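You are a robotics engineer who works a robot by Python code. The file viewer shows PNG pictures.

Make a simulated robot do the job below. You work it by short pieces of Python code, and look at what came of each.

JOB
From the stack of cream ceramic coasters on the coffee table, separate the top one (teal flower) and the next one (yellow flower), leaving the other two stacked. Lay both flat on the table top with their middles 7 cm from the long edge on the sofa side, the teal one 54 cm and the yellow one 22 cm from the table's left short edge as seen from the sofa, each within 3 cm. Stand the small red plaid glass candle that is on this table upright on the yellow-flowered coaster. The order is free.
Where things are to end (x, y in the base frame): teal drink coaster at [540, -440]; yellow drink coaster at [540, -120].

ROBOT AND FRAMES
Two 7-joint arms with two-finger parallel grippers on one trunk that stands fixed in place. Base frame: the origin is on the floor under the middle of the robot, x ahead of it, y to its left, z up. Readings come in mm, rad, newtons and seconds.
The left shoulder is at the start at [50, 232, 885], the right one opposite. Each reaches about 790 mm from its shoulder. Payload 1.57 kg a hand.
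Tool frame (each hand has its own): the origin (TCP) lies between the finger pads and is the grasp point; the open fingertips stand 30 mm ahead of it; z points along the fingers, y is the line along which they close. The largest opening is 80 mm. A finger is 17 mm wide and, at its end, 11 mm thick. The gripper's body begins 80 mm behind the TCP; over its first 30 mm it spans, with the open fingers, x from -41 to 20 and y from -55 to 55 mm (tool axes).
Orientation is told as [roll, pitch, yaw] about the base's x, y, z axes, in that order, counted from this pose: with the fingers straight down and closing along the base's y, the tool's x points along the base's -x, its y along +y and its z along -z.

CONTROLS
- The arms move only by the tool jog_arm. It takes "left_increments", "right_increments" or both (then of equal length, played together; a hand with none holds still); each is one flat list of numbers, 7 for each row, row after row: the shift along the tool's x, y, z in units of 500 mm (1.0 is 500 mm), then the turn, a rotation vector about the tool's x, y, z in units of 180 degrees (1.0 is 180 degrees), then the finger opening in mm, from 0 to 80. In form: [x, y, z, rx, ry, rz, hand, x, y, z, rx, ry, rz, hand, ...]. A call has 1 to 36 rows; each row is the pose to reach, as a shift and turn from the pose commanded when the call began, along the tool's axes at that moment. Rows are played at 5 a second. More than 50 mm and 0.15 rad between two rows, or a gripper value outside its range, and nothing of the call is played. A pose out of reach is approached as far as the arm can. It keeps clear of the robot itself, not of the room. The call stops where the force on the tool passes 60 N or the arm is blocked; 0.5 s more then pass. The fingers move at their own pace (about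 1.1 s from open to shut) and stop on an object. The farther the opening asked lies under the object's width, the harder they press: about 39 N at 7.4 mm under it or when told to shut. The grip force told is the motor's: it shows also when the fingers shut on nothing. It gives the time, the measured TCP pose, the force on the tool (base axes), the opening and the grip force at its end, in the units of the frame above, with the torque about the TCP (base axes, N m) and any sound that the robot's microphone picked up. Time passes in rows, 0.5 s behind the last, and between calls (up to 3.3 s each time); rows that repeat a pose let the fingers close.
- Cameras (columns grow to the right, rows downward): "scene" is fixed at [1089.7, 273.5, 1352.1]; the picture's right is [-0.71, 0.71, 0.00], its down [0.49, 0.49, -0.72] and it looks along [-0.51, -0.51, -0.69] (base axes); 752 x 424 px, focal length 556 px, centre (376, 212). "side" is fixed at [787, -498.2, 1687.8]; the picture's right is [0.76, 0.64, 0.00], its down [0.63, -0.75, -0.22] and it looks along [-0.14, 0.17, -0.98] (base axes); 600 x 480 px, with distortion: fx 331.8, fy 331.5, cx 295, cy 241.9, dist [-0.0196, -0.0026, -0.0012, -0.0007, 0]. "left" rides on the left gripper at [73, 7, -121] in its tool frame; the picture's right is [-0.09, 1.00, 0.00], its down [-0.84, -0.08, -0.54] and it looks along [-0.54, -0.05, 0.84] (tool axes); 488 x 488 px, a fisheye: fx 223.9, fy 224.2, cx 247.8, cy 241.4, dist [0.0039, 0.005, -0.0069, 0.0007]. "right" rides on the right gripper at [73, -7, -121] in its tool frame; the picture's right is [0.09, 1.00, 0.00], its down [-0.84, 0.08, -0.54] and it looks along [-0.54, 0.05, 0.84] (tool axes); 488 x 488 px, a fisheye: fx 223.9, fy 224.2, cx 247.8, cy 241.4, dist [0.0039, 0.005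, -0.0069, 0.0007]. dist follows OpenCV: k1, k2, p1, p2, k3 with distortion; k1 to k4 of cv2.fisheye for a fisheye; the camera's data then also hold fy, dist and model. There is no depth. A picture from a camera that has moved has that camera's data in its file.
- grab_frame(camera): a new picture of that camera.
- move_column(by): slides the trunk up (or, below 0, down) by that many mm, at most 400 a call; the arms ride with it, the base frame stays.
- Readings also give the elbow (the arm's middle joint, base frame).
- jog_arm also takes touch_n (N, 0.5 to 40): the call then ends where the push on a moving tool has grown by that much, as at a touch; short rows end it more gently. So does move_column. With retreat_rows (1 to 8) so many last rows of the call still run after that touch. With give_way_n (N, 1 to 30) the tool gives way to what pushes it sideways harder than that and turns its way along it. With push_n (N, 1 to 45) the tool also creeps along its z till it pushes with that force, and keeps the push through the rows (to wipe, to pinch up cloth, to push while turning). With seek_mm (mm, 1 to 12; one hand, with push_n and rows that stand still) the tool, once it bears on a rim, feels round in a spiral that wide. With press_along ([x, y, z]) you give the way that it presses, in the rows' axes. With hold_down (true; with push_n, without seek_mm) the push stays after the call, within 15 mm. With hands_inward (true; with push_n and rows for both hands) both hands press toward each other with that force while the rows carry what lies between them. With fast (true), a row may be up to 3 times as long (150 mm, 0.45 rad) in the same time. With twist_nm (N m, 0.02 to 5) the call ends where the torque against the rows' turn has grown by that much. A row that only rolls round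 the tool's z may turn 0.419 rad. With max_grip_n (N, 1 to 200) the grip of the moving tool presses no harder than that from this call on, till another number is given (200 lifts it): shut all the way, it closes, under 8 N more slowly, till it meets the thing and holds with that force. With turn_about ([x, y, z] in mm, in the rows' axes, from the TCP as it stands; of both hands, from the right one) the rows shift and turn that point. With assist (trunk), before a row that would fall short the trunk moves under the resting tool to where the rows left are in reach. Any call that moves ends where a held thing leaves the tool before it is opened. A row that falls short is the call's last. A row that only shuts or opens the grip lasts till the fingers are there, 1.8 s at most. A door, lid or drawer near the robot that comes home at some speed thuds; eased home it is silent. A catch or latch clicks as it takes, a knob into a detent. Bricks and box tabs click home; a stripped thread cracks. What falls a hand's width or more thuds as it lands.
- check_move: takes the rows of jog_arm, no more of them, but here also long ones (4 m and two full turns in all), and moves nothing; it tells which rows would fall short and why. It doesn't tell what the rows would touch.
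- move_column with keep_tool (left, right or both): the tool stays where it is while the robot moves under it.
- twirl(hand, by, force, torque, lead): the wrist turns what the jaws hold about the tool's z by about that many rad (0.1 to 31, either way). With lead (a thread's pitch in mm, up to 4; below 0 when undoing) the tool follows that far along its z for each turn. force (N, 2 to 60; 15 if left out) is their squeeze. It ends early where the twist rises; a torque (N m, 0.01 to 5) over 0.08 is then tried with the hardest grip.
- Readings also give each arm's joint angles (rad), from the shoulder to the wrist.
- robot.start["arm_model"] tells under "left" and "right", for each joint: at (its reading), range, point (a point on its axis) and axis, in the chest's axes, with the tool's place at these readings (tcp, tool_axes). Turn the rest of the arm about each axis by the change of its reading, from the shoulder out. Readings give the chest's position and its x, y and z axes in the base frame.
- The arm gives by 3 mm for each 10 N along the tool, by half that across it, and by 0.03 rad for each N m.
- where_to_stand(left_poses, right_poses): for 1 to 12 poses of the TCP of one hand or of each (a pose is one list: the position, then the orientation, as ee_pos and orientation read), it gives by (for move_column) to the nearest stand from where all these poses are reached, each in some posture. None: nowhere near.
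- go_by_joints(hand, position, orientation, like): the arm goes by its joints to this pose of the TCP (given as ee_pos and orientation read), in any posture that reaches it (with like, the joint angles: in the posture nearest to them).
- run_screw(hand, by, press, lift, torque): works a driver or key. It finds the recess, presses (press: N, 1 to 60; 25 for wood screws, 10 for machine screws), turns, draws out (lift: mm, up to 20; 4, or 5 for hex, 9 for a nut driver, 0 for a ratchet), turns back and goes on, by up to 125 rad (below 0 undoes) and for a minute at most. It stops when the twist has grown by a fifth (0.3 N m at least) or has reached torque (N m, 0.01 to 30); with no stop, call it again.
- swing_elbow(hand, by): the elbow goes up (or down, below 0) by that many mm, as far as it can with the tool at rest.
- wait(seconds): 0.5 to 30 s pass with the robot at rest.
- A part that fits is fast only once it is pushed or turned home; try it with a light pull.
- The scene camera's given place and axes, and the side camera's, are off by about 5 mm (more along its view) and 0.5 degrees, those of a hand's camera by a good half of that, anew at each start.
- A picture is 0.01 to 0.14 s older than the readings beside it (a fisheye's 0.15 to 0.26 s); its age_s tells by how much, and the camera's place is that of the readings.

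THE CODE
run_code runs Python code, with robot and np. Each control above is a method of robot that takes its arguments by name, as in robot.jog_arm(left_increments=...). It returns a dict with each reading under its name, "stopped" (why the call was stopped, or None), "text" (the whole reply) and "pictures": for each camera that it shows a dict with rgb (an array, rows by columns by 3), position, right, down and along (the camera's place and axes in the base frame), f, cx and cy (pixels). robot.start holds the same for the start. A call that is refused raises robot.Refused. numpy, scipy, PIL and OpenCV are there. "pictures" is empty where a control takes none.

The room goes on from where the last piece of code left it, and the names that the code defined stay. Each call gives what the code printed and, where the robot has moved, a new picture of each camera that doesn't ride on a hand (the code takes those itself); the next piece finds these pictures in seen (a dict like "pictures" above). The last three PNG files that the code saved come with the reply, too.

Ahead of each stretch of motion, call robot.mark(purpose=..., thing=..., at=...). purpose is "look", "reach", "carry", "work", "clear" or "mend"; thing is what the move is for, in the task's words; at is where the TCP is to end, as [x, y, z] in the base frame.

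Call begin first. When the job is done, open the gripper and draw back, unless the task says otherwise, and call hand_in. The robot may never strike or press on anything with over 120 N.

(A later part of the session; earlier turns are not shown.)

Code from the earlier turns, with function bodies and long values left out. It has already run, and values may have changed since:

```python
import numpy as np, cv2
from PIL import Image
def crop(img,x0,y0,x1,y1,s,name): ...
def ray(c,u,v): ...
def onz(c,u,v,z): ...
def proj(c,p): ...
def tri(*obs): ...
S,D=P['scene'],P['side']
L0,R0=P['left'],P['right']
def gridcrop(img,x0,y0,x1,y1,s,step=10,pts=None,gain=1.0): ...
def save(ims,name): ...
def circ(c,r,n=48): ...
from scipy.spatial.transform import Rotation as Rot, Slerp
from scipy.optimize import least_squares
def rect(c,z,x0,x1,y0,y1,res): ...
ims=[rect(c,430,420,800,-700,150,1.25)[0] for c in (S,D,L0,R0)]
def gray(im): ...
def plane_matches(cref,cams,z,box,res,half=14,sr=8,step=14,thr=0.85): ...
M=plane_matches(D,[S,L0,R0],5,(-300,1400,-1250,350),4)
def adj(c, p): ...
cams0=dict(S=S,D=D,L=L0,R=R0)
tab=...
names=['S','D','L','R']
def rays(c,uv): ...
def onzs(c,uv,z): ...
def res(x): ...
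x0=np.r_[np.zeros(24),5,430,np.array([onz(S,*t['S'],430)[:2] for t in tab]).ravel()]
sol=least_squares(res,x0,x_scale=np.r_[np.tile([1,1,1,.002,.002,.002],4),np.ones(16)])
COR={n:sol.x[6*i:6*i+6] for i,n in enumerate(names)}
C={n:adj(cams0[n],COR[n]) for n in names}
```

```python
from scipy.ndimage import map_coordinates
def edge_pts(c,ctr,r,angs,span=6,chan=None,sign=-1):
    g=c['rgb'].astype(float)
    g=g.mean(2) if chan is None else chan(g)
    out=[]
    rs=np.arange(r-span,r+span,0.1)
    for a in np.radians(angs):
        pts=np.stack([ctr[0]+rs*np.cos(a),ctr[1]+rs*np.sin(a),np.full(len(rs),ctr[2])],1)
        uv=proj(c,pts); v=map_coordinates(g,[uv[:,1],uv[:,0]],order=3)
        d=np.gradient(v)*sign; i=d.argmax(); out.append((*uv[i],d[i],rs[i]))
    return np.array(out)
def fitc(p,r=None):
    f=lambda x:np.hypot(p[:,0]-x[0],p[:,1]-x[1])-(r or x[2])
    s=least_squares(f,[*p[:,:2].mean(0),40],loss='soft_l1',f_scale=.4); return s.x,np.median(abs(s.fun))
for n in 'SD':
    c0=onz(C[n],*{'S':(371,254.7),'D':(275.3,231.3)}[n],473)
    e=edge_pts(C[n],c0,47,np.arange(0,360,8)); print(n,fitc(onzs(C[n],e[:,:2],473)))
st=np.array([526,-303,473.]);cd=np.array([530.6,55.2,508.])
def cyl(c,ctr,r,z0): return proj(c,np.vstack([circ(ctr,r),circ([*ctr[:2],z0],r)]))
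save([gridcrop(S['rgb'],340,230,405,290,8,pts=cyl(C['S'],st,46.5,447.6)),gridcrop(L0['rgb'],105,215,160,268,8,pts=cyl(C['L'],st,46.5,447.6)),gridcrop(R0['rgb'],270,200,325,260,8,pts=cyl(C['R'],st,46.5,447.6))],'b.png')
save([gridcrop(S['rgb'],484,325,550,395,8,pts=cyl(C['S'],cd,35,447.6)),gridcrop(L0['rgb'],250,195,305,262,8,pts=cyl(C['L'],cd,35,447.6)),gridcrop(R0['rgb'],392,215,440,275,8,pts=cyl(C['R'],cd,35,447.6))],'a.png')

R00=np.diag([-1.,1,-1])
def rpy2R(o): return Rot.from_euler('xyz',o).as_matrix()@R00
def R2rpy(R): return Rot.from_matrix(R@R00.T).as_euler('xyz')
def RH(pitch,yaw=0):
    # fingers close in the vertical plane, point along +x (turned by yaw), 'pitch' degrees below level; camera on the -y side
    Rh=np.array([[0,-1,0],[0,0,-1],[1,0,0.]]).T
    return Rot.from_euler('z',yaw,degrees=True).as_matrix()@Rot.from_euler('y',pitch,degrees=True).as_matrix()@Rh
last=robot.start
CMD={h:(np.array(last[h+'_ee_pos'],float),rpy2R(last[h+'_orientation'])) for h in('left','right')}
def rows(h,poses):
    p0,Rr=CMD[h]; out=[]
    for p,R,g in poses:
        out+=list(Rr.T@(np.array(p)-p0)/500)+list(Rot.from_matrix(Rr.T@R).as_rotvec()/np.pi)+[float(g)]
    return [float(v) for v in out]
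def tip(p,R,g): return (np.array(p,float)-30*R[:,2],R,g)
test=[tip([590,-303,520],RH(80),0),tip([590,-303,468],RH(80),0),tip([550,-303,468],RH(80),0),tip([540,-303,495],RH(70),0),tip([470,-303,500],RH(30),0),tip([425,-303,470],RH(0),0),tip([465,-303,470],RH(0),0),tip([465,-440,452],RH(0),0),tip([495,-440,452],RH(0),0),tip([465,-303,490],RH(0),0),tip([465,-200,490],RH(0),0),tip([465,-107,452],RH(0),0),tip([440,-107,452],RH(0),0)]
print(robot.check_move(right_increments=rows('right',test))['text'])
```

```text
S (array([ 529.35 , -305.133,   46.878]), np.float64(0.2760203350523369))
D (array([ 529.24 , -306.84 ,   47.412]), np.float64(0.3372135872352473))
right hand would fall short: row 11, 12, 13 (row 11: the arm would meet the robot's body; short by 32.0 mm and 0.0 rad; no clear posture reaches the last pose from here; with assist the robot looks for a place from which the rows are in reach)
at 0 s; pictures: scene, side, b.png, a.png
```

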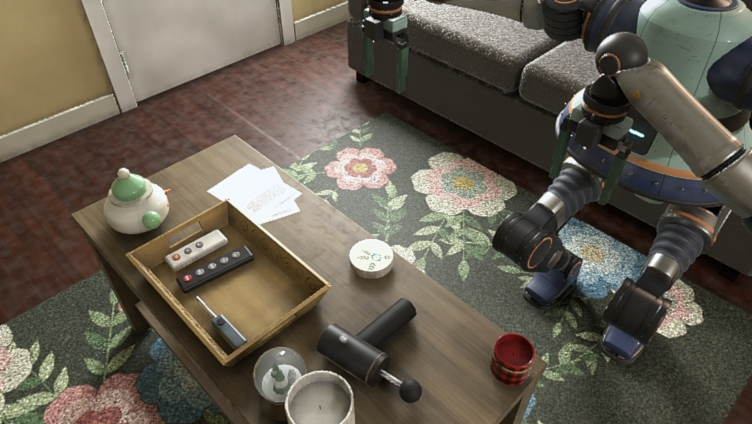

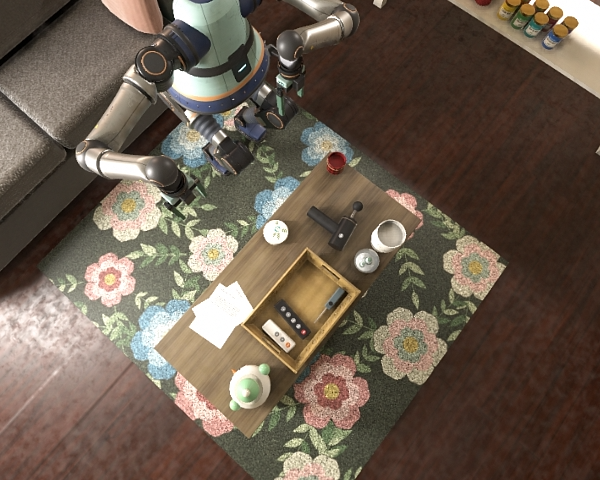

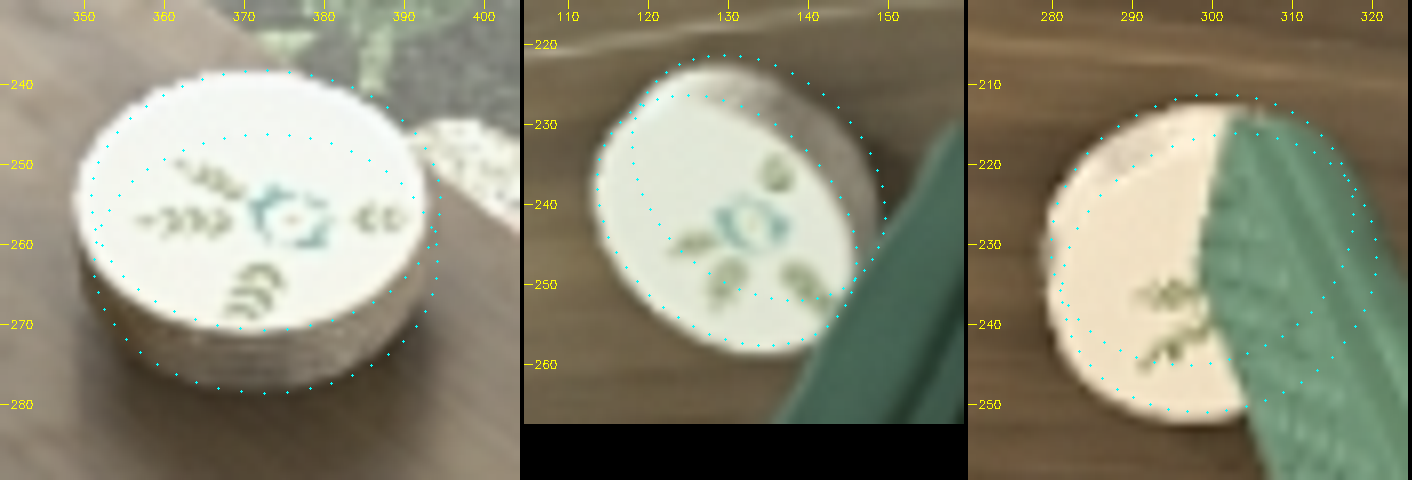

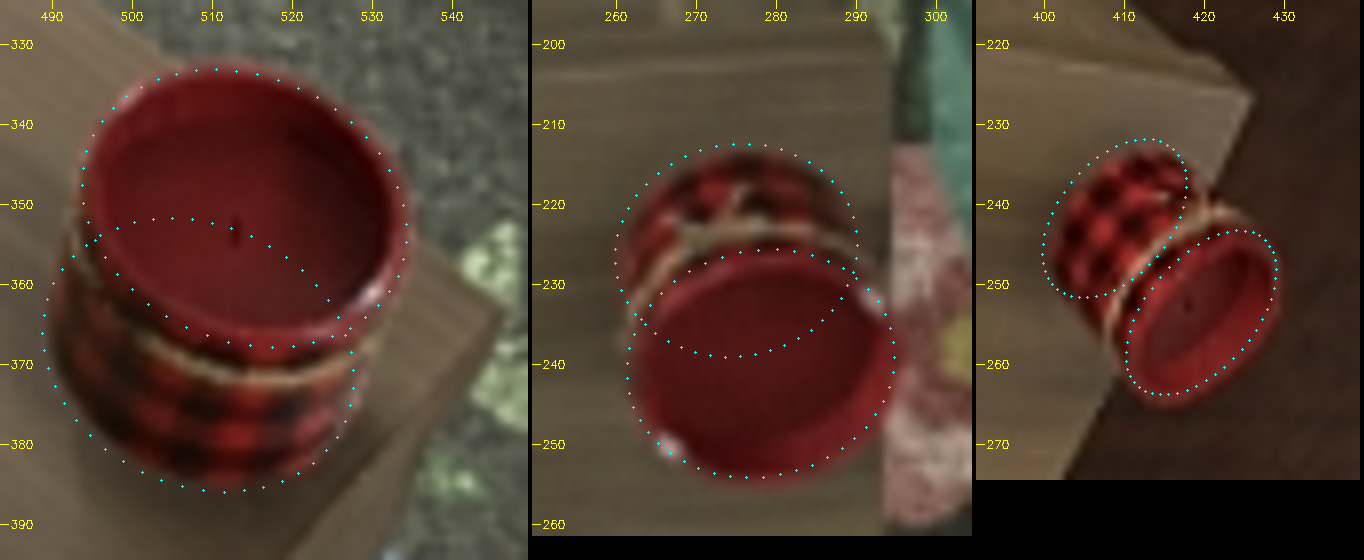

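```python
def dirv(yaw): return np.array([np.cos(np.radians(yaw)),np.sin(np.radians(yaw)),0])
pre=test[:7]
for pitch in (0,10):
  for yaw in (20,30,40,50,60):
    c=np.array([490,-125,451.])
    t=pre+[tip([465,-303,490],RH(0,10),0),tip(c-28*dirv(yaw)+[0,0,30],RH(pitch,yaw),0),tip(c-28*dirv(yaw),RH(pitch,yaw),0),tip(c-54*dirv(yaw),RH(pitch,yaw),0),tip(c-5*dirv(yaw),RH(pitch,yaw),0)]
    print(pitch,yaw,robot.check_move(right_increments=rows('right',t))['text'])
```

```text
0 20 right hand would fall short: row 11 (row 11: the arm would meet the robot's body; short by 20.0 mm and 0.0 rad; another posture of the arm reaches the last pose; with assist the robot looks for a place from which the rows are in reach)
0 30 every row is in reach
0 40 every row is in reach
0 50 every row is in reach
0 60 every row is in reach
10 20 right hand would fall short: row 11 (row 11: the arm would meet the robot's body; short by 17.0 mm and 0.0 rad; another posture of the arm reaches the last pose; with assist the robot looks for a place from which the rows are in reach)
10 30 every row is in reach
10 40 every row is in reach
10 50 every row is in reach
10 60 every row is in reach
at 0 s; pictures: scene, side
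```

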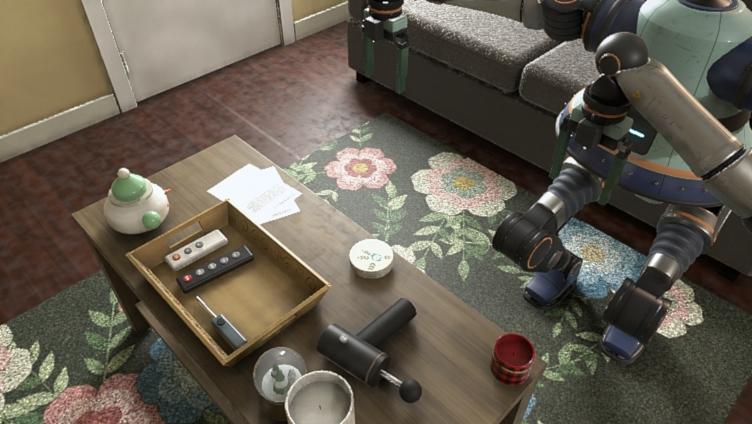

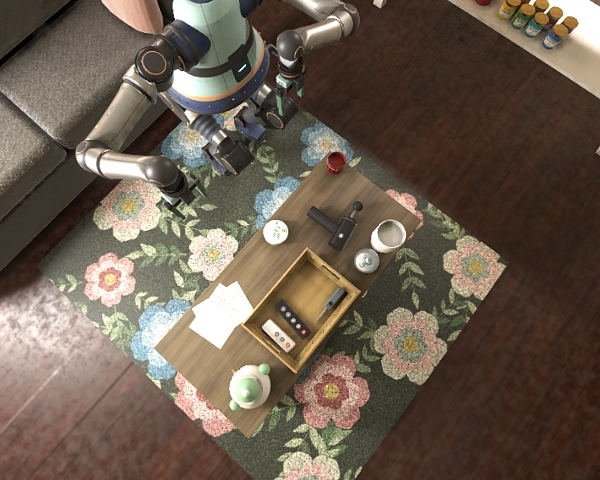

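```python
from scipy.interpolate import PchipInterpolator
GR={'left':80.,'right':80.}
def path(h,wps,v=40,w=0.135,nmin=3,gdone=1.0):
    W=[(CMD[h][0],CMD[h][1],GR[h])]+list(wps)
    Rs=Rot.from_matrix(np.array([x[1] for x in W]))
    d=[max(np.linalg.norm(np.array(W[i+1][0])-W[i][0])/v,(Rs[i].inv()*Rs[i+1]).magnitude()/w,1e-2) for i in range(len(W)-1)]
    s=np.r_[0,np.cumsum(d)]
    fp=PchipInterpolator(s,np.array([x[0] for x in W],float)); fr=Slerp(s,Rs)
    ss=np.linspace(0,s[-1],600); pp=fp(ss); rr=fr(ss)
    dl=np.maximum(np.linalg.norm(np.diff(pp,axis=0),axis=1)/v,(rr[:-1].inv()*rr[1:]).magnitude()/w)+1e-9
    l=np.r_[0,np.cumsum(dl)]
    n=nmin
    while True:
        k=np.arange(n); sp=np.minimum(1,np.minimum((k+.8)/2.5,(n-k-.4)/2.8))
        if sp.sum()>=l[-1]: break
        n+=1
    u=np.clip(np.interp(np.cumsum(sp)/sp.sum()*l[-1],l,ss),0,s[-1])
    return [(fp(x),fr(x).as_matrix(),float(np.interp(min(x/gdone,s[-1]),s,[q[2] for q in W]))) for x in u]
def meas(h,r=None):
    r=r or last; return np.array(r[h+'_ee_pos'],float),rpy2R(r[h+'_orientation'])
def show(h):
    print('t',last['time'],'stop:',last['stopped'],{k[len(h)+1:]:v for k,v in last.items() if k.startswith(h)},last['chest position'])
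    ex=[l for l in last['text'].split('\n') if not l.startswith(('left_','right_','time','trunk','chest'))]
    if ex: print(ex)
def play(h,poses,check=True,**kw):
    global last
    rw=rows(h,poses)
    if check:
        t=robot.check_move(**{h+'_increments':rw})['text']
        if 'every row is in reach' not in t: raise RuntimeError(t)
    last=robot.jog_arm(**{h+'_increments':rw},**kw)
    GR[h]=poses[-1][2]
    CMD[h]=meas(h) if last['stopped'] else (np.array(poses[-1][0],float),poses[-1][1])
    show(h); return last
SH=[]
def snap(h):
    r=robot.grab_frame(camera=h); c=r['pictures'][h]; SH.append((h,c,meas(h) if h in CMD else None)); return c
def edge(p,R,g): # pose that puts the outer tip edge of the lower / near finger at p
    return (np.array(p,float)-30*R[:,2]-(g/2+11)*R[:,1],R,g)
G0=24
print(robot.check_move(right_increments=rows('right',[edge([570,-305.5,495],RH(80),G0),edge([582,-305.5,475],RH(80),G0),edge([582,-305.5,460],RH(80),G0)]))['text'])
w=[edge([520,-325,570],RH(82,-12),G0),edge([570,-305.5,495],RH(80),G0)]
pl=path('right',w); print(len(pl))
robot.mark(purpose='reach',thing='teal flower coaster',at=[float(x) for x in pl[-1][0]])
play('right',pl); print(CMD['right'][0],R2rpy(CMD['right'][1]))
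R1=snap('right')
Image.fromarray(R1['rgb']).resize((976,976),Image.BICUBIC).save('r.png')
```

```text
every row is in reach
15
t 3.5 stop: None {'ee_pos': [585.9, -303.4, 527.2], 'orientation': [-0.172, -0.001, 1.572], 'contact_force': [-0.2, 0.3, 0.7], 'ft_torque': [-0.04, 0.01, -0.03], 'gripper_width': 25.7, 'grasp_force': 0.2, 'joint angles': [1.068, 0.588, -1.122, 1.005, 1.084, -1.314, -1.218], 'elbow': [279.2, -382.2, 769.1], "joints allow a turn about the tool's z of": [5.061, -1.745]} [0.0, 0.5, 885.4]
["right joints allow a turn about the tool's z of: [5.061, -1.745]"]
[ 587.441 -305.5    528.538] [-0.175  0.     1.571]
at 3 s; pictures: scene, side, r.png
```

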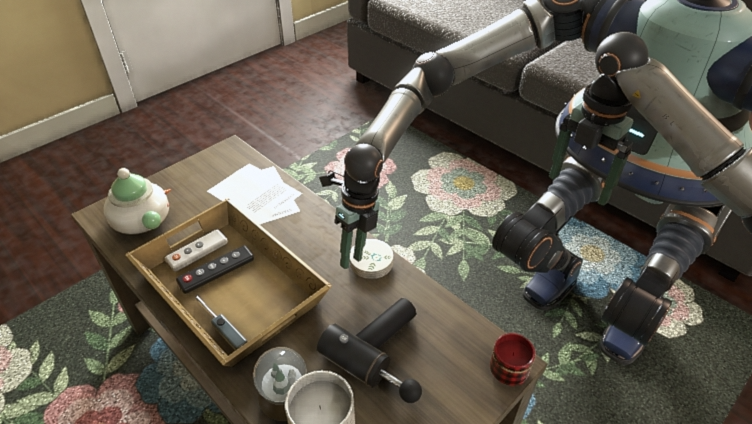

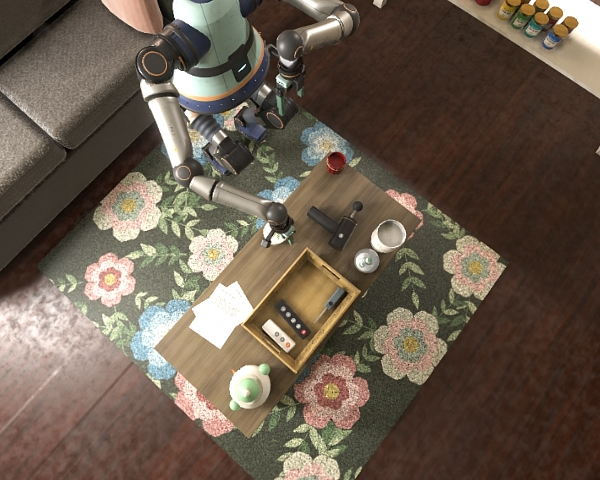

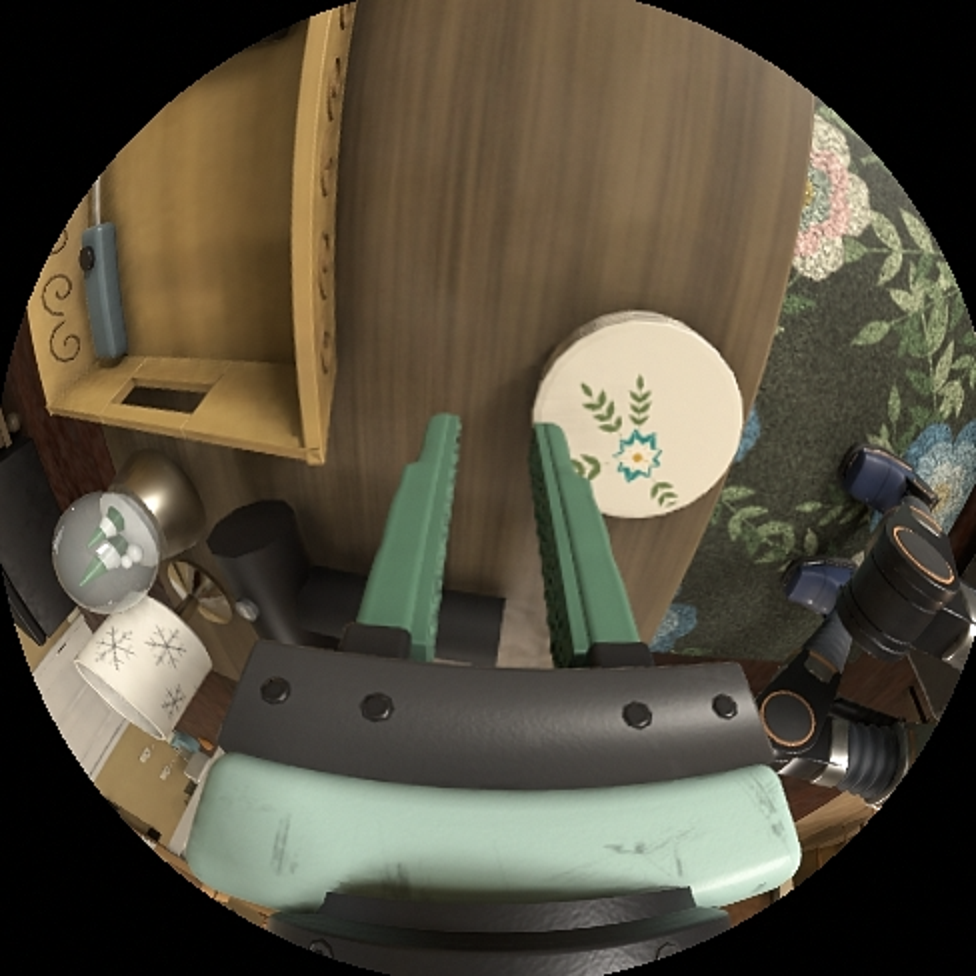

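```python
c1=adj(R1,COR['R'])
fl=(637/2-.25,457/2-.25)
print('flower',tri((C['S'],340+512/14-.5,230+384/14-.5),(C['L'],133,242.5),(c1,*fl)))
e=edge_pts(c1,[529.3,-305.5,473],46.5,np.r_[60:250:6]); print(fitc(onzs(c1,e[:,:2],473)))
e=edge_pts(c1,[529.3,-305.5,473],46.5,np.r_[60:370:6]); print(fitc(onzs(c1,e[:,:2],473)))
print('table edge',[onz(c1,u/2,v/2,447.6) for u,v in((813,130),(790,280),(764,380),(705,540),(660,630))])
p,R=meas('right')
fp=[p+R@np.array([x,s*(25.7/2+t),30]) for x in(-8.5,0,8.5) for t in (0,11) for s in(-1,1)]
pts=np.vstack([proj(c1,fp),cyl(c1,[529.3,-305.5,473],46.5,447.6)])
save([gridcrop(R1['rgb'],190,145,385,300,6,pts=pts)],'a.png')
cs=adj(seen['scene'],COR['S'])
save([gridcrop(cs['rgb'],325,195,400,285,10,pts=proj(cs,fp),gain=1.5)],'b.png')
```

```text
flower (array([ 528.4, -292.2,  472.3]), [1.8, 1.5, 3.0])
(array([ 533.729, -305.883,   45.488]), np.float64(0.07723973490957903))
(array([ 533.744, -306.16 ,   45.611]), np.float64(0.2995675489255234))
table edge [array([ 474.809, -455.555,  447.6  ]), array([ 473.91 , -381.734,  447.6  ]), array([ 473.164, -332.512,  447.6  ]), array([ 471.887, -236.599,  447.6  ]), array([ 472.3  , -157.445,  447.6  ])]
at 3 s; pictures: a.png, b.png
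```

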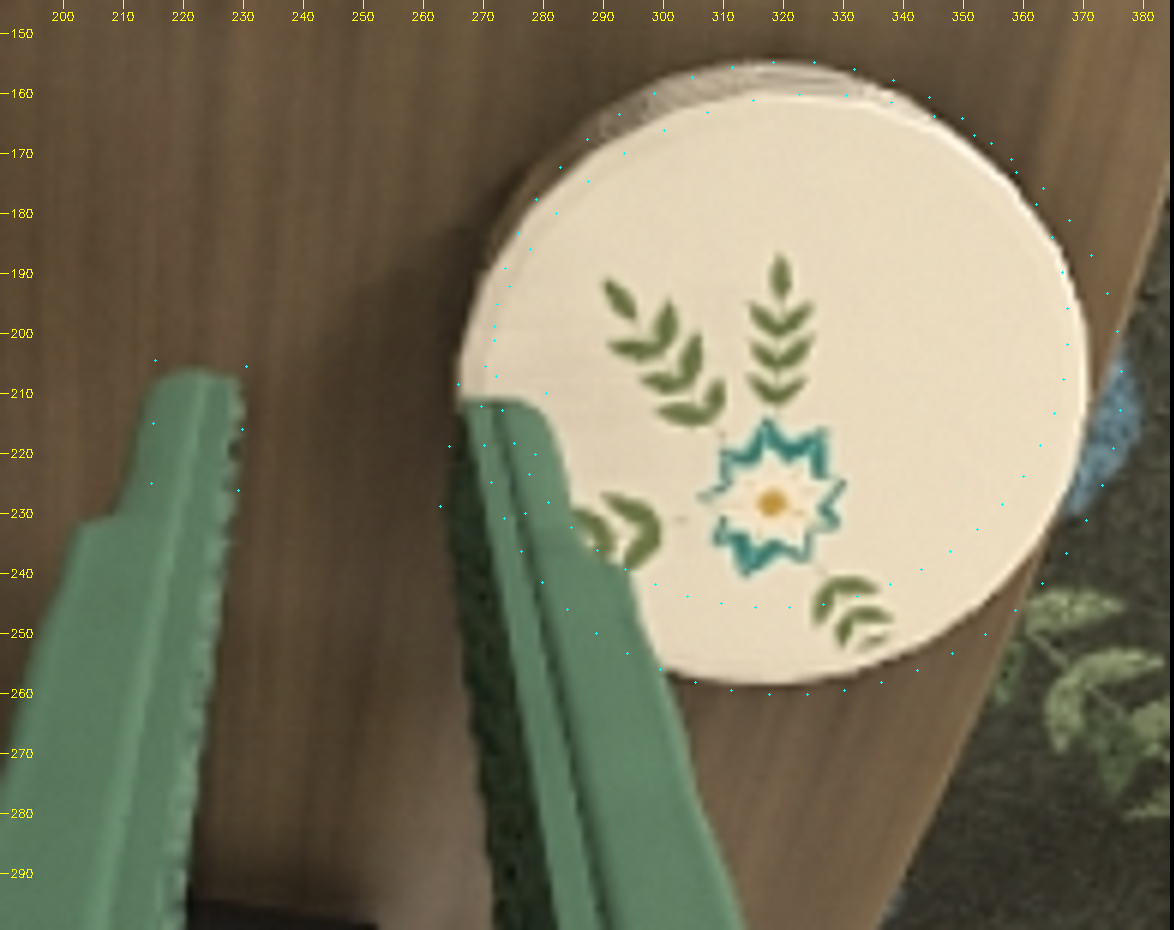

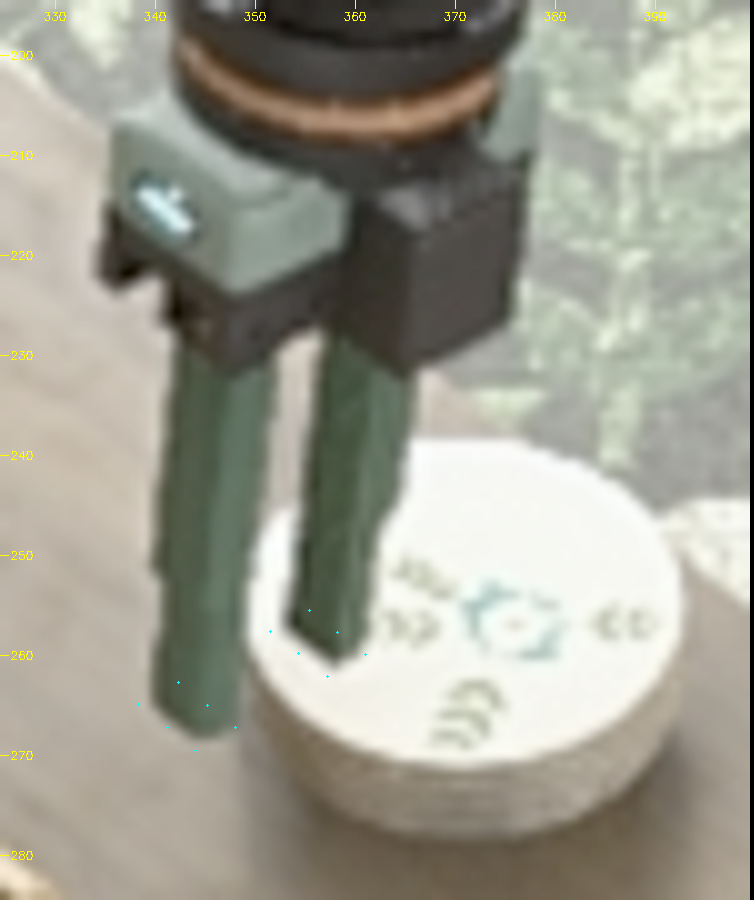

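```python
def edgeof(h):
    p,R=meas(h); g=last[h+'_gripper_width']; return p+30*R[:,2]+(g/2+11)*R[:,1]
pl=[edge([572,-308,z],RH(80),G0) for z in (491,486,482,479,477,475,473.5,472,470.5,469,467.5,466)]
robot.mark(purpose='reach',thing='teal flower coaster',at=[float(x) for x in pl[6][0]])
play('right',pl,touch_n=2.0); print(edgeof('right'))
R2=snap('right'); c2=adj(R2,COR['R'])
Image.fromarray(R2['rgb']).resize((976,976),Image.BICUBIC).save('r.png')
```

```text
t 5.7 stop: stopped in row 9 (right hand): the force on the tool changed by as much as was asked; the commanded pose now lies on the row's line, as far along as the tool got {'ee_pos': [588.7, -306.4, 508.1], 'orientation': [-0.172, -0.001, 1.57], 'contact_force': [-0.1, 1.0, 0.4], 'ft_torque': [-0.02, 0.0, 0.01], 'gripper_width': 25.7, 'grasp_force': 0.1, 'joint angles': [1.051, 0.555, -1.121, 0.923, 1.077, -1.264, -1.258], 'elbow': [278.9, -371.7, 762.0], "joints allow a turn about the tool's z of": [4.887, -1.745]} [0.0, 0.5, 885.4]
["right joints allow a turn about the tool's z of: [4.887, -1.745]", "stopped in row 9 (right hand): the force on the tool changed by as much as was asked; the commanded pose now lies on the row's line, as far along as the tool got"]
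[ 570.337 -306.352  474.461]
at 6 s; pictures: scene, side, r.png
```

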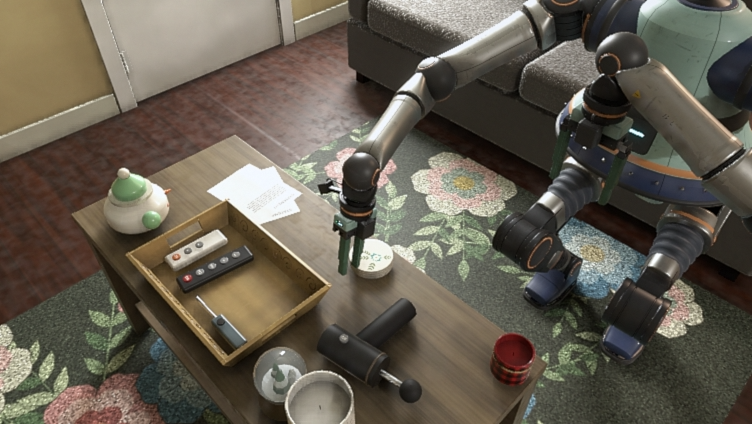

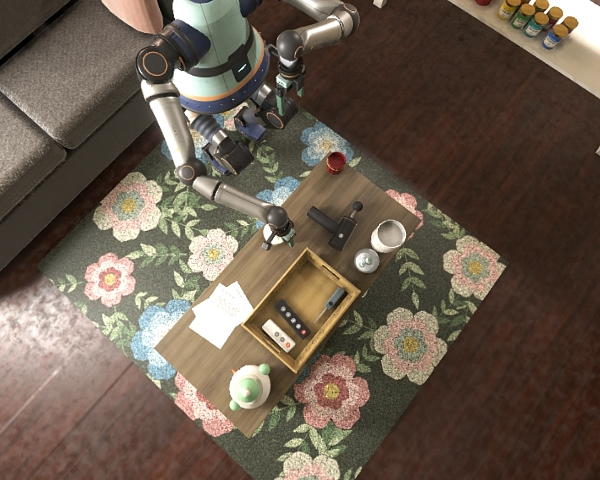

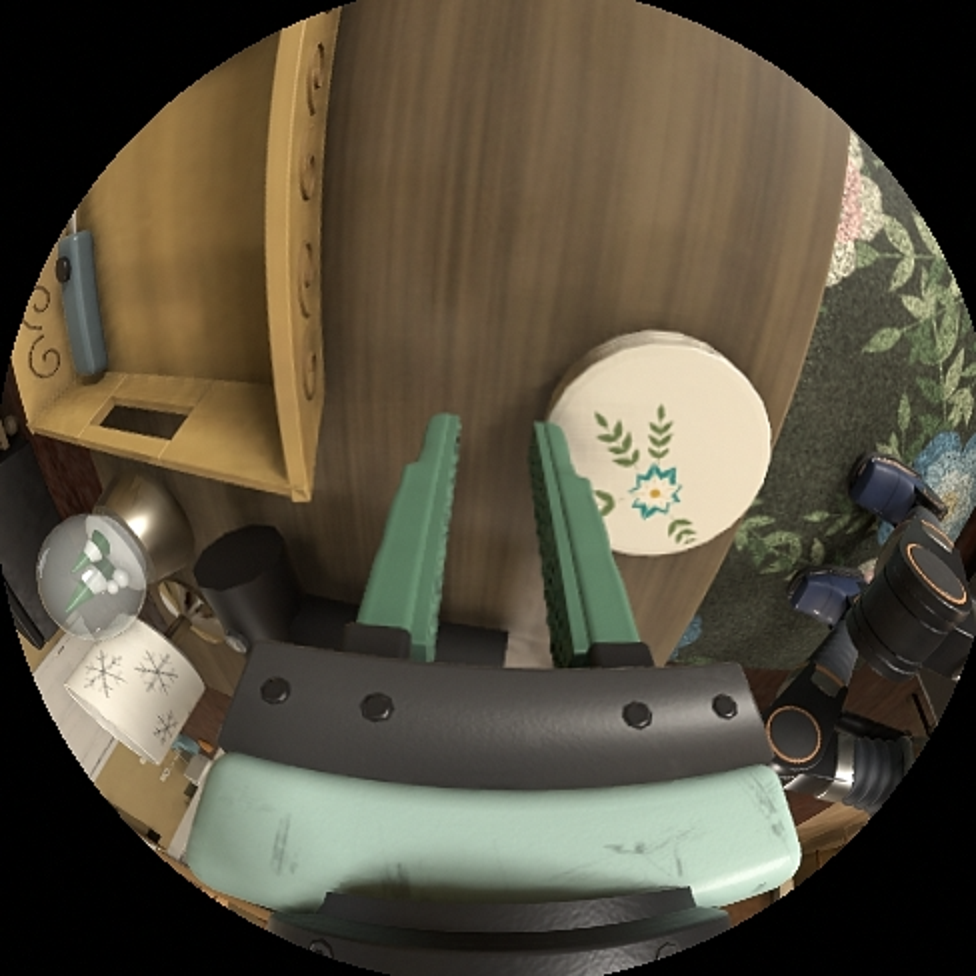

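```python
e=edge_pts(c2,[533.7,-306,474],45.6,np.r_[70:240:6]); print(fitc(onzs(c2,e[:,:2],474)))
e=edge_pts(c1,[533.7,-306,474],45.6,np.r_[70:240:6]); print(fitc(onzs(c1,e[:,:2],474)))
g=25.7
pts=[(574,476),(580,476),(584,474),(584.5,471),(582,470.3),(578,470.3),(573,470.3),(567,470.3),(561,470.3),(555,470.3),(550,470.3),(547,470.3)]
pl=[(*edge([x,-306.2,z],RH(80),g)[:2],G0) for x,z in pts]
robot.mark(purpose='work',thing='teal flower coaster',at=[float(x) for x in pl[-1][0]])
play('right',pl); print(edgeof('right'))
R3=snap('right'); c3=adj(R3,COR['R'])
Image.fromarray(R3['rgb']).resize((976,976),Image.BICUBIC).save('r.png')
save([gridcrop(seen['scene']['rgb'],335,205,415,285,10,gain=1.3)],'b.png')
```

```text
(array([ 530.076, -305.385,   45.832]), np.float64(0.13455704443062189))
(array([ 533.704, -306.237,   45.058]), np.float64(0.11768586452557628))
t 8.5 stop: None {'ee_pos': [565.7, -306.4, 501.8], 'orientation': [-0.173, -0.001, 1.57], 'contact_force': [0.3, -0.6, 0.2], 'ft_torque': [-0.03, -0.07, -0.01], 'gripper_width': 25.7, 'grasp_force': 0.0, 'joint angles': [0.99, 0.637, -1.114, 1.089, 1.059, -1.274, -1.18], 'elbow': [261.2, -394.0, 756.5], "joints allow a turn about the tool's z of": [5.061, -1.92]} [0.0, 0.5, 885.4]
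["right joints allow a turn about the tool's z of: [5.061, -1.92]"]
[ 547.37  -306.352  468.142]
at 8 s; pictures: scene, side, r.png, b.png
```

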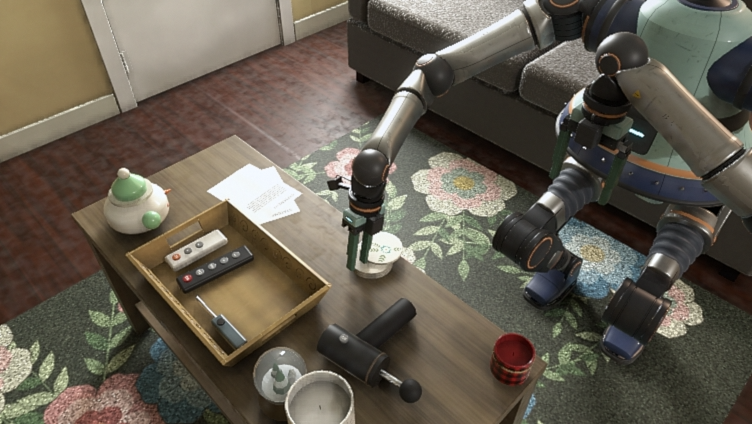

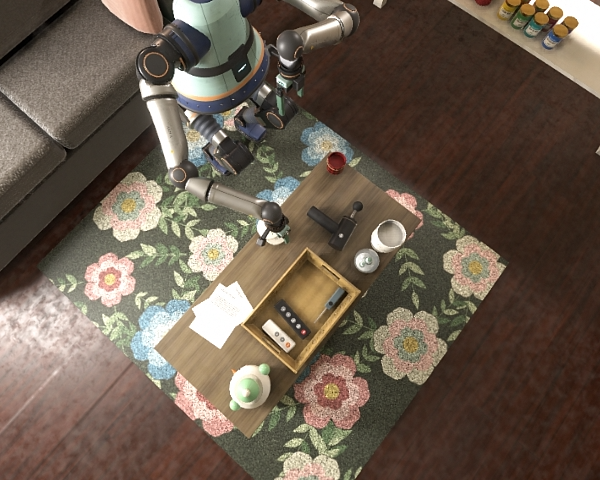

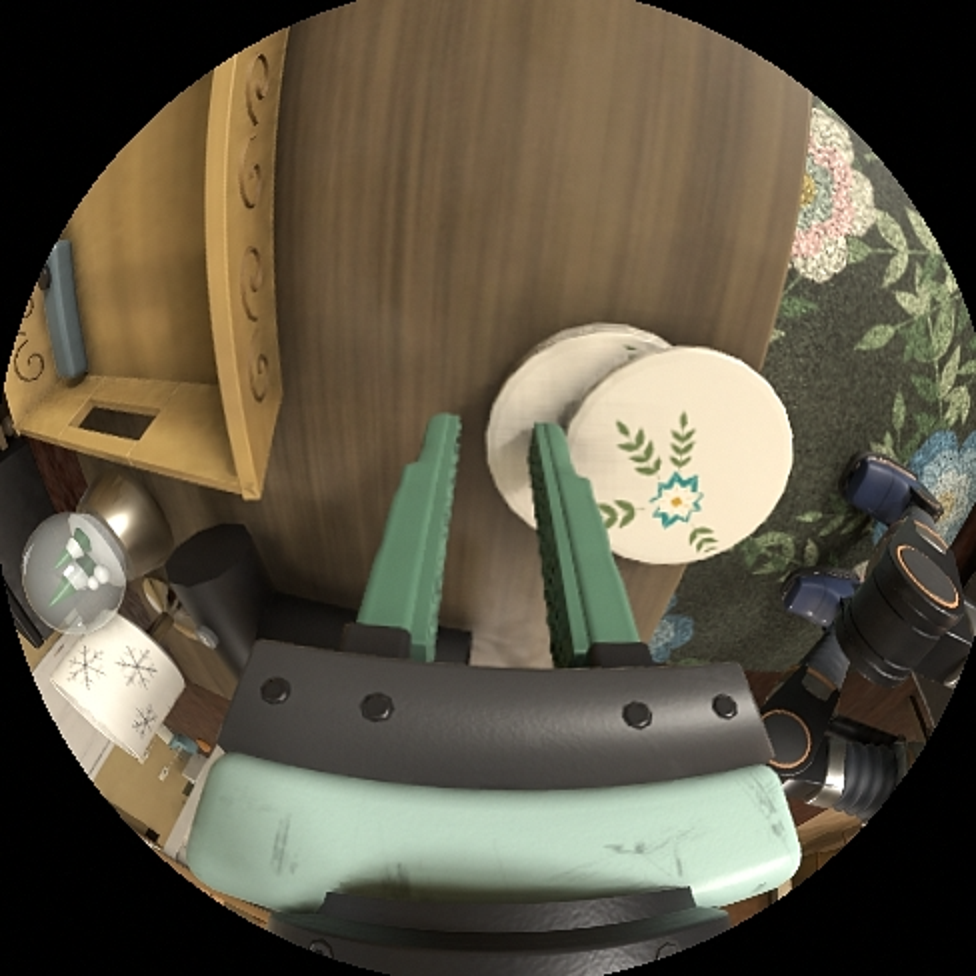

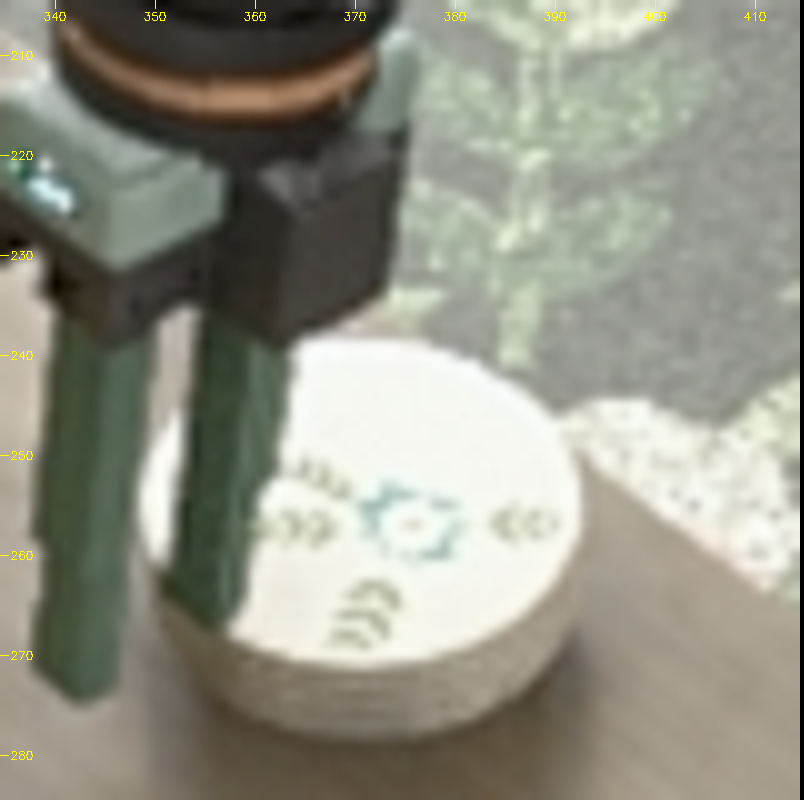

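```python
r=robot.grab_frame(camera='right'); print(r['text']); R3b=r['pictures']['right']; print(R3['position'],R3b['position'],R3['age_s'],R3b['age_s'])
c3b=adj(R3b,COR['R'])
for c in (c3,c3b):
  for z in (472.5,474):
    e=edge_pts(c,[500,-305,z],46,np.r_[70:270:6]); print('teal',z,fitc(onzs(c,e[:,:2],z)))
    e=edge_pts(c,[530,-305,z-6.5],46,np.r_[-10:45:4]); print('2nd',fitc(onzs(c,e[:,:2],z-6.5),46))
  print('table edge',[onz(c,u/2,v/2,447.6)[:2] for u,v in((811,130),(788,280),(768,350),(683,575),(656,630))])
def fixed(n):
    return adj(robot.grab_frame(camera={'S':'scene','D':'side'}[n])['pictures'][{'S':'scene','D':'side'}[n]],COR[n])
cs=fixed('S'); cl=adj(robot.grab_frame(camera='left')['pictures']['left'],COR['L'])
save([gridcrop(cs['rgb'],335,215,415,285,9,gain=1.3),gridcrop(cl['rgb'],100,205,160,268,10)],'b.png')
save([gridcrop(R3b['rgb'],230,150,405,295,6)],'a.png')
```

```text
taken
[ 552.4 -378.9  623. ] [ 552.4 -378.9  623. ] 0.229 0.229
teal 472.5 (array([ 499.875, -305.169,   47.057]), np.float64(0.12871333027946008))
2nd (array([ 529.623, -302.654,   40.   ]), np.float64(0.1481760848069662))
teal 474 (array([ 500.42 , -305.909,   46.606]), np.float64(0.1470353062103058))
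2nd (array([ 529.438, -303.485,   40.   ]), np.float64(0.16366693266529708))
table edge [array([ 468.167, -448.284]), array([ 467.528, -383.744]), array([ 468.363, -353.633]), array([ 468.321, -232.431]), array([ 468.117, -187.15 ])]
teal 472.5 (array([ 499.852, -305.156,   47.035]), np.float64(0.12716486621382828))
2nd (array([ 529.634, -302.671,   40.   ]), np.float64(0.15155668370299225))
teal 474 (array([ 500.44 , -305.908,   46.601]), np.float64(0.1489817080305187))
2nd (array([ 529.458, -303.525,   40.   ]), np.float64(0.15260697016430314))
table edge [array([ 468.167, -448.284]), array([ 467.528, -383.744]), array([ 468.363, -353.633]), array([ 468.321, -232.431]), array([ 468.117, -187.15 ])]
at 8 s; pictures: b.png, a.png
```

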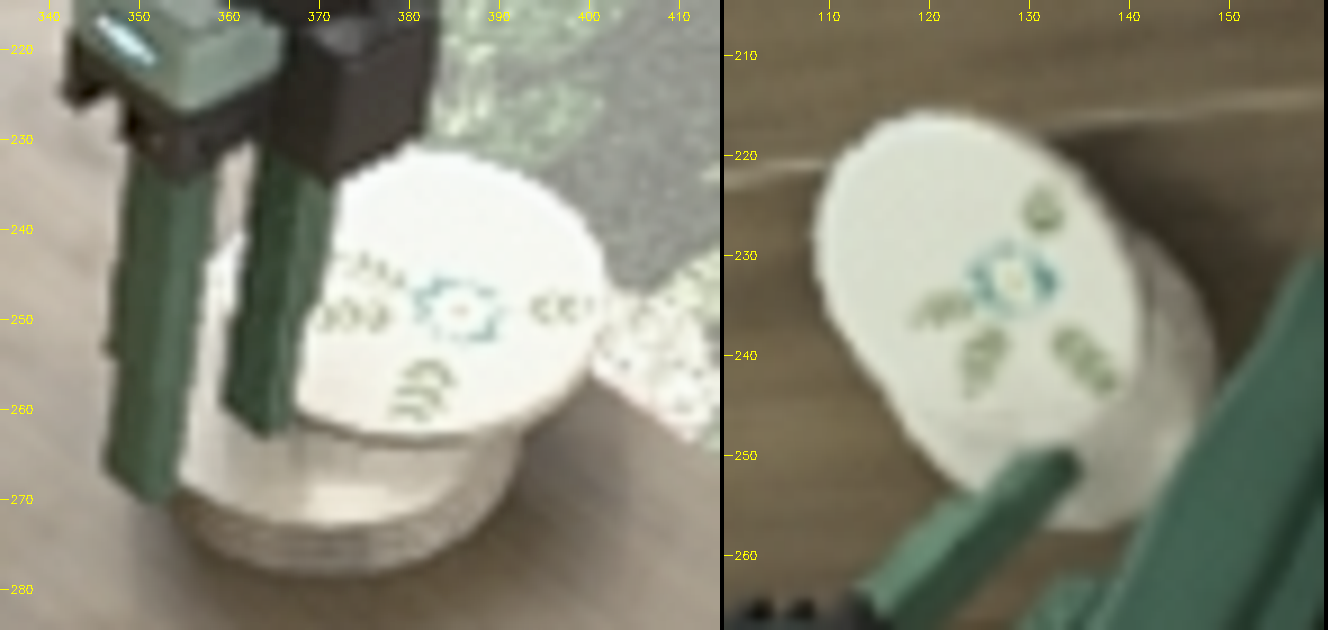

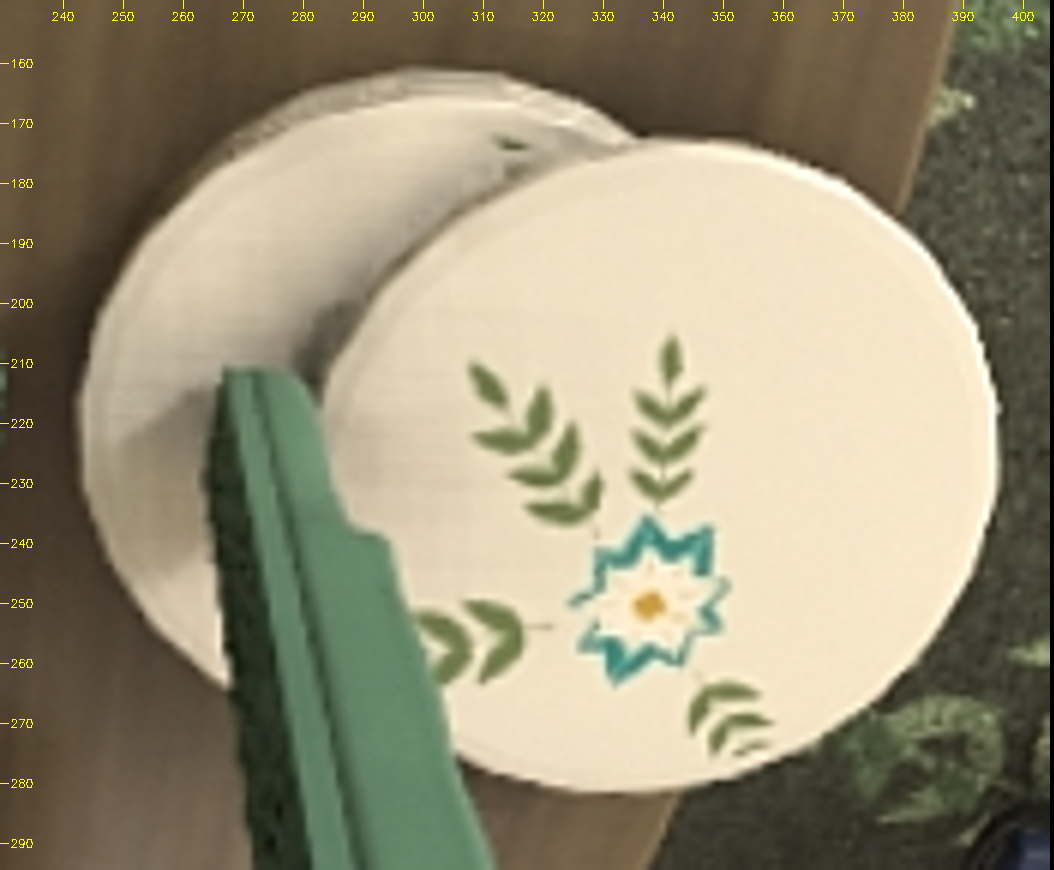

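```python
def E(x,y,z,pitch,yaw=0,g=25.7,gc=None): return (*edge([x,y,z],RH(pitch,yaw),g)[:2],G0 if gc is None else gc)
def T(x,y,z,pitch=0,yaw=0,g=G0): return tip([x,y,z],RH(pitch,yaw),g)
def tipof(h):
    p,R=meas(h); return p+30*R[:,2]
w=[E(550,-306,484,78),E(522,-306,496,55),E(470,-305.5,494,25),E(440,-305.5,480,8),T(436,-305.5,473)]
pl=path('right',w,v=30); print(len(pl))
robot.mark(purpose='reach',thing='teal flower coaster',at=[442.,-305.5,471.])
play('right',pl); print(tipof('right'))
R4=snap('right'); c4=adj(R4,COR['R'])
Image.fromarray(np.rot90(R4['rgb'],-1)).resize((976,976),Image.BICUBIC).save('r.png')
```

```text
14
t 11.6 stop: None {'ee_pos': [406.3, -305.7, 470.7], 'orientation': [-1.576, 0.001, 1.575], 'contact_force': [-0.6, 0.8, -0.2], 'ft_torque': [-0.02, 0.01, 0.02], 'gripper_width': 25.7, 'grasp_force': 0.0, 'joint angles': [-0.079, 0.826, -0.944, 1.527, -1.669, -1.007, 0.916], 'elbow': [47.1, -439.4, 668.7], "joints allow a turn about the tool's z of": [2.094, -4.538]} [-0.9, -0.3, 885.0]
["right joints allow a turn about the tool's z of: [2.094, -4.538]"]
[ 436.299 -305.574  470.856]
at 12 s; pictures: scene, side, r.png
```

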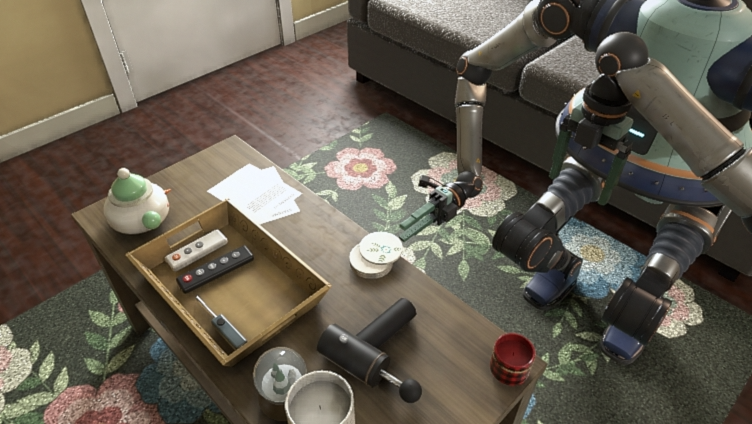

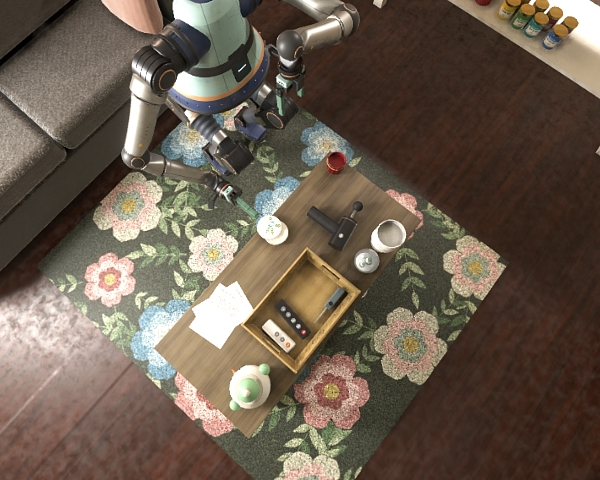

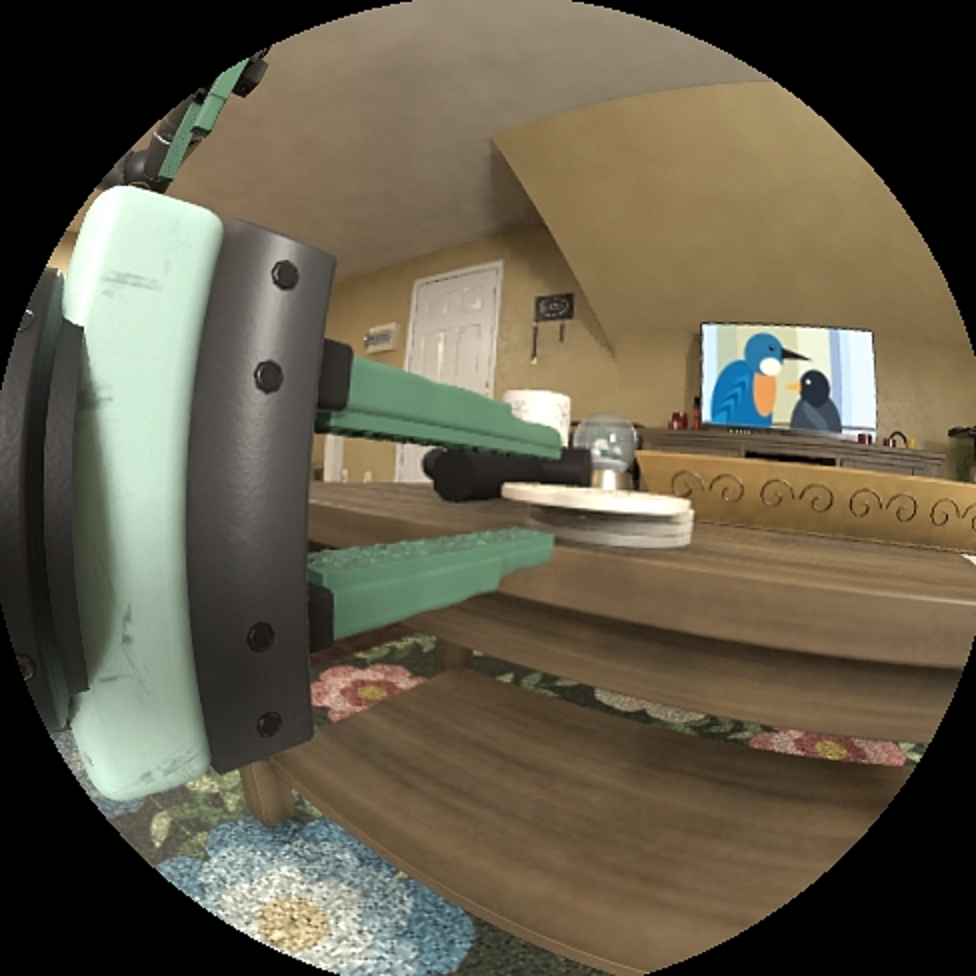

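```python
def sample(c,XY,z0,z1,s=10):
    zs=np.arange(z1,z0,-1/s)
    pts=np.array([[x,y,z] for z in zs for x,y in XY])
    uv=proj(c,pts).reshape(len(zs),len(XY),2).astype(np.float32)
    im=cv2.remap(c['rgb'],uv[...,0],uv[...,1],cv2.INTER_CUBIC)
    for z in range(int(z0)+1,int(z1)):
        Y=int((z1-z)*s); cv2.line(im,(0,Y),(10 if z%5==0 else 4,Y),(0,255,255),1)
        if z%5==0:
            cv2.putText(im,str(z),(12,Y+4),0,0.4,(0,255,255),1); im[Y,::12]=(0,255,255)
    return im
def arc(ctr,r,a0,a1,n=330):
    a=np.radians(np.linspace(a0,a1,n)); return np.stack([ctr[0]+r*np.cos(a),ctr[1]+r*np.sin(a)],1)
def line(a,b,n=330): return np.linspace(a,b,n)
R4=snap('right'); c4=adj(R4,COR['R'])
save([sample(c4,arc([500.5,-305.5],46.5,140,260),430,500),sample(c4,arc([529.5,-305],46.5,140,260),430,500),sample(c4,line([470,-250],[470,-480]),430,500),sample(c4,line([370,-314],[445,-314]),430,500)],'a.png')
save([np.ascontiguousarray(np.rot90(gridcrop(R4['rgb'],195,130,305,270,8),-1))],'b.png')
```

```text
at 12 s; pictures: a.png, b.png
```

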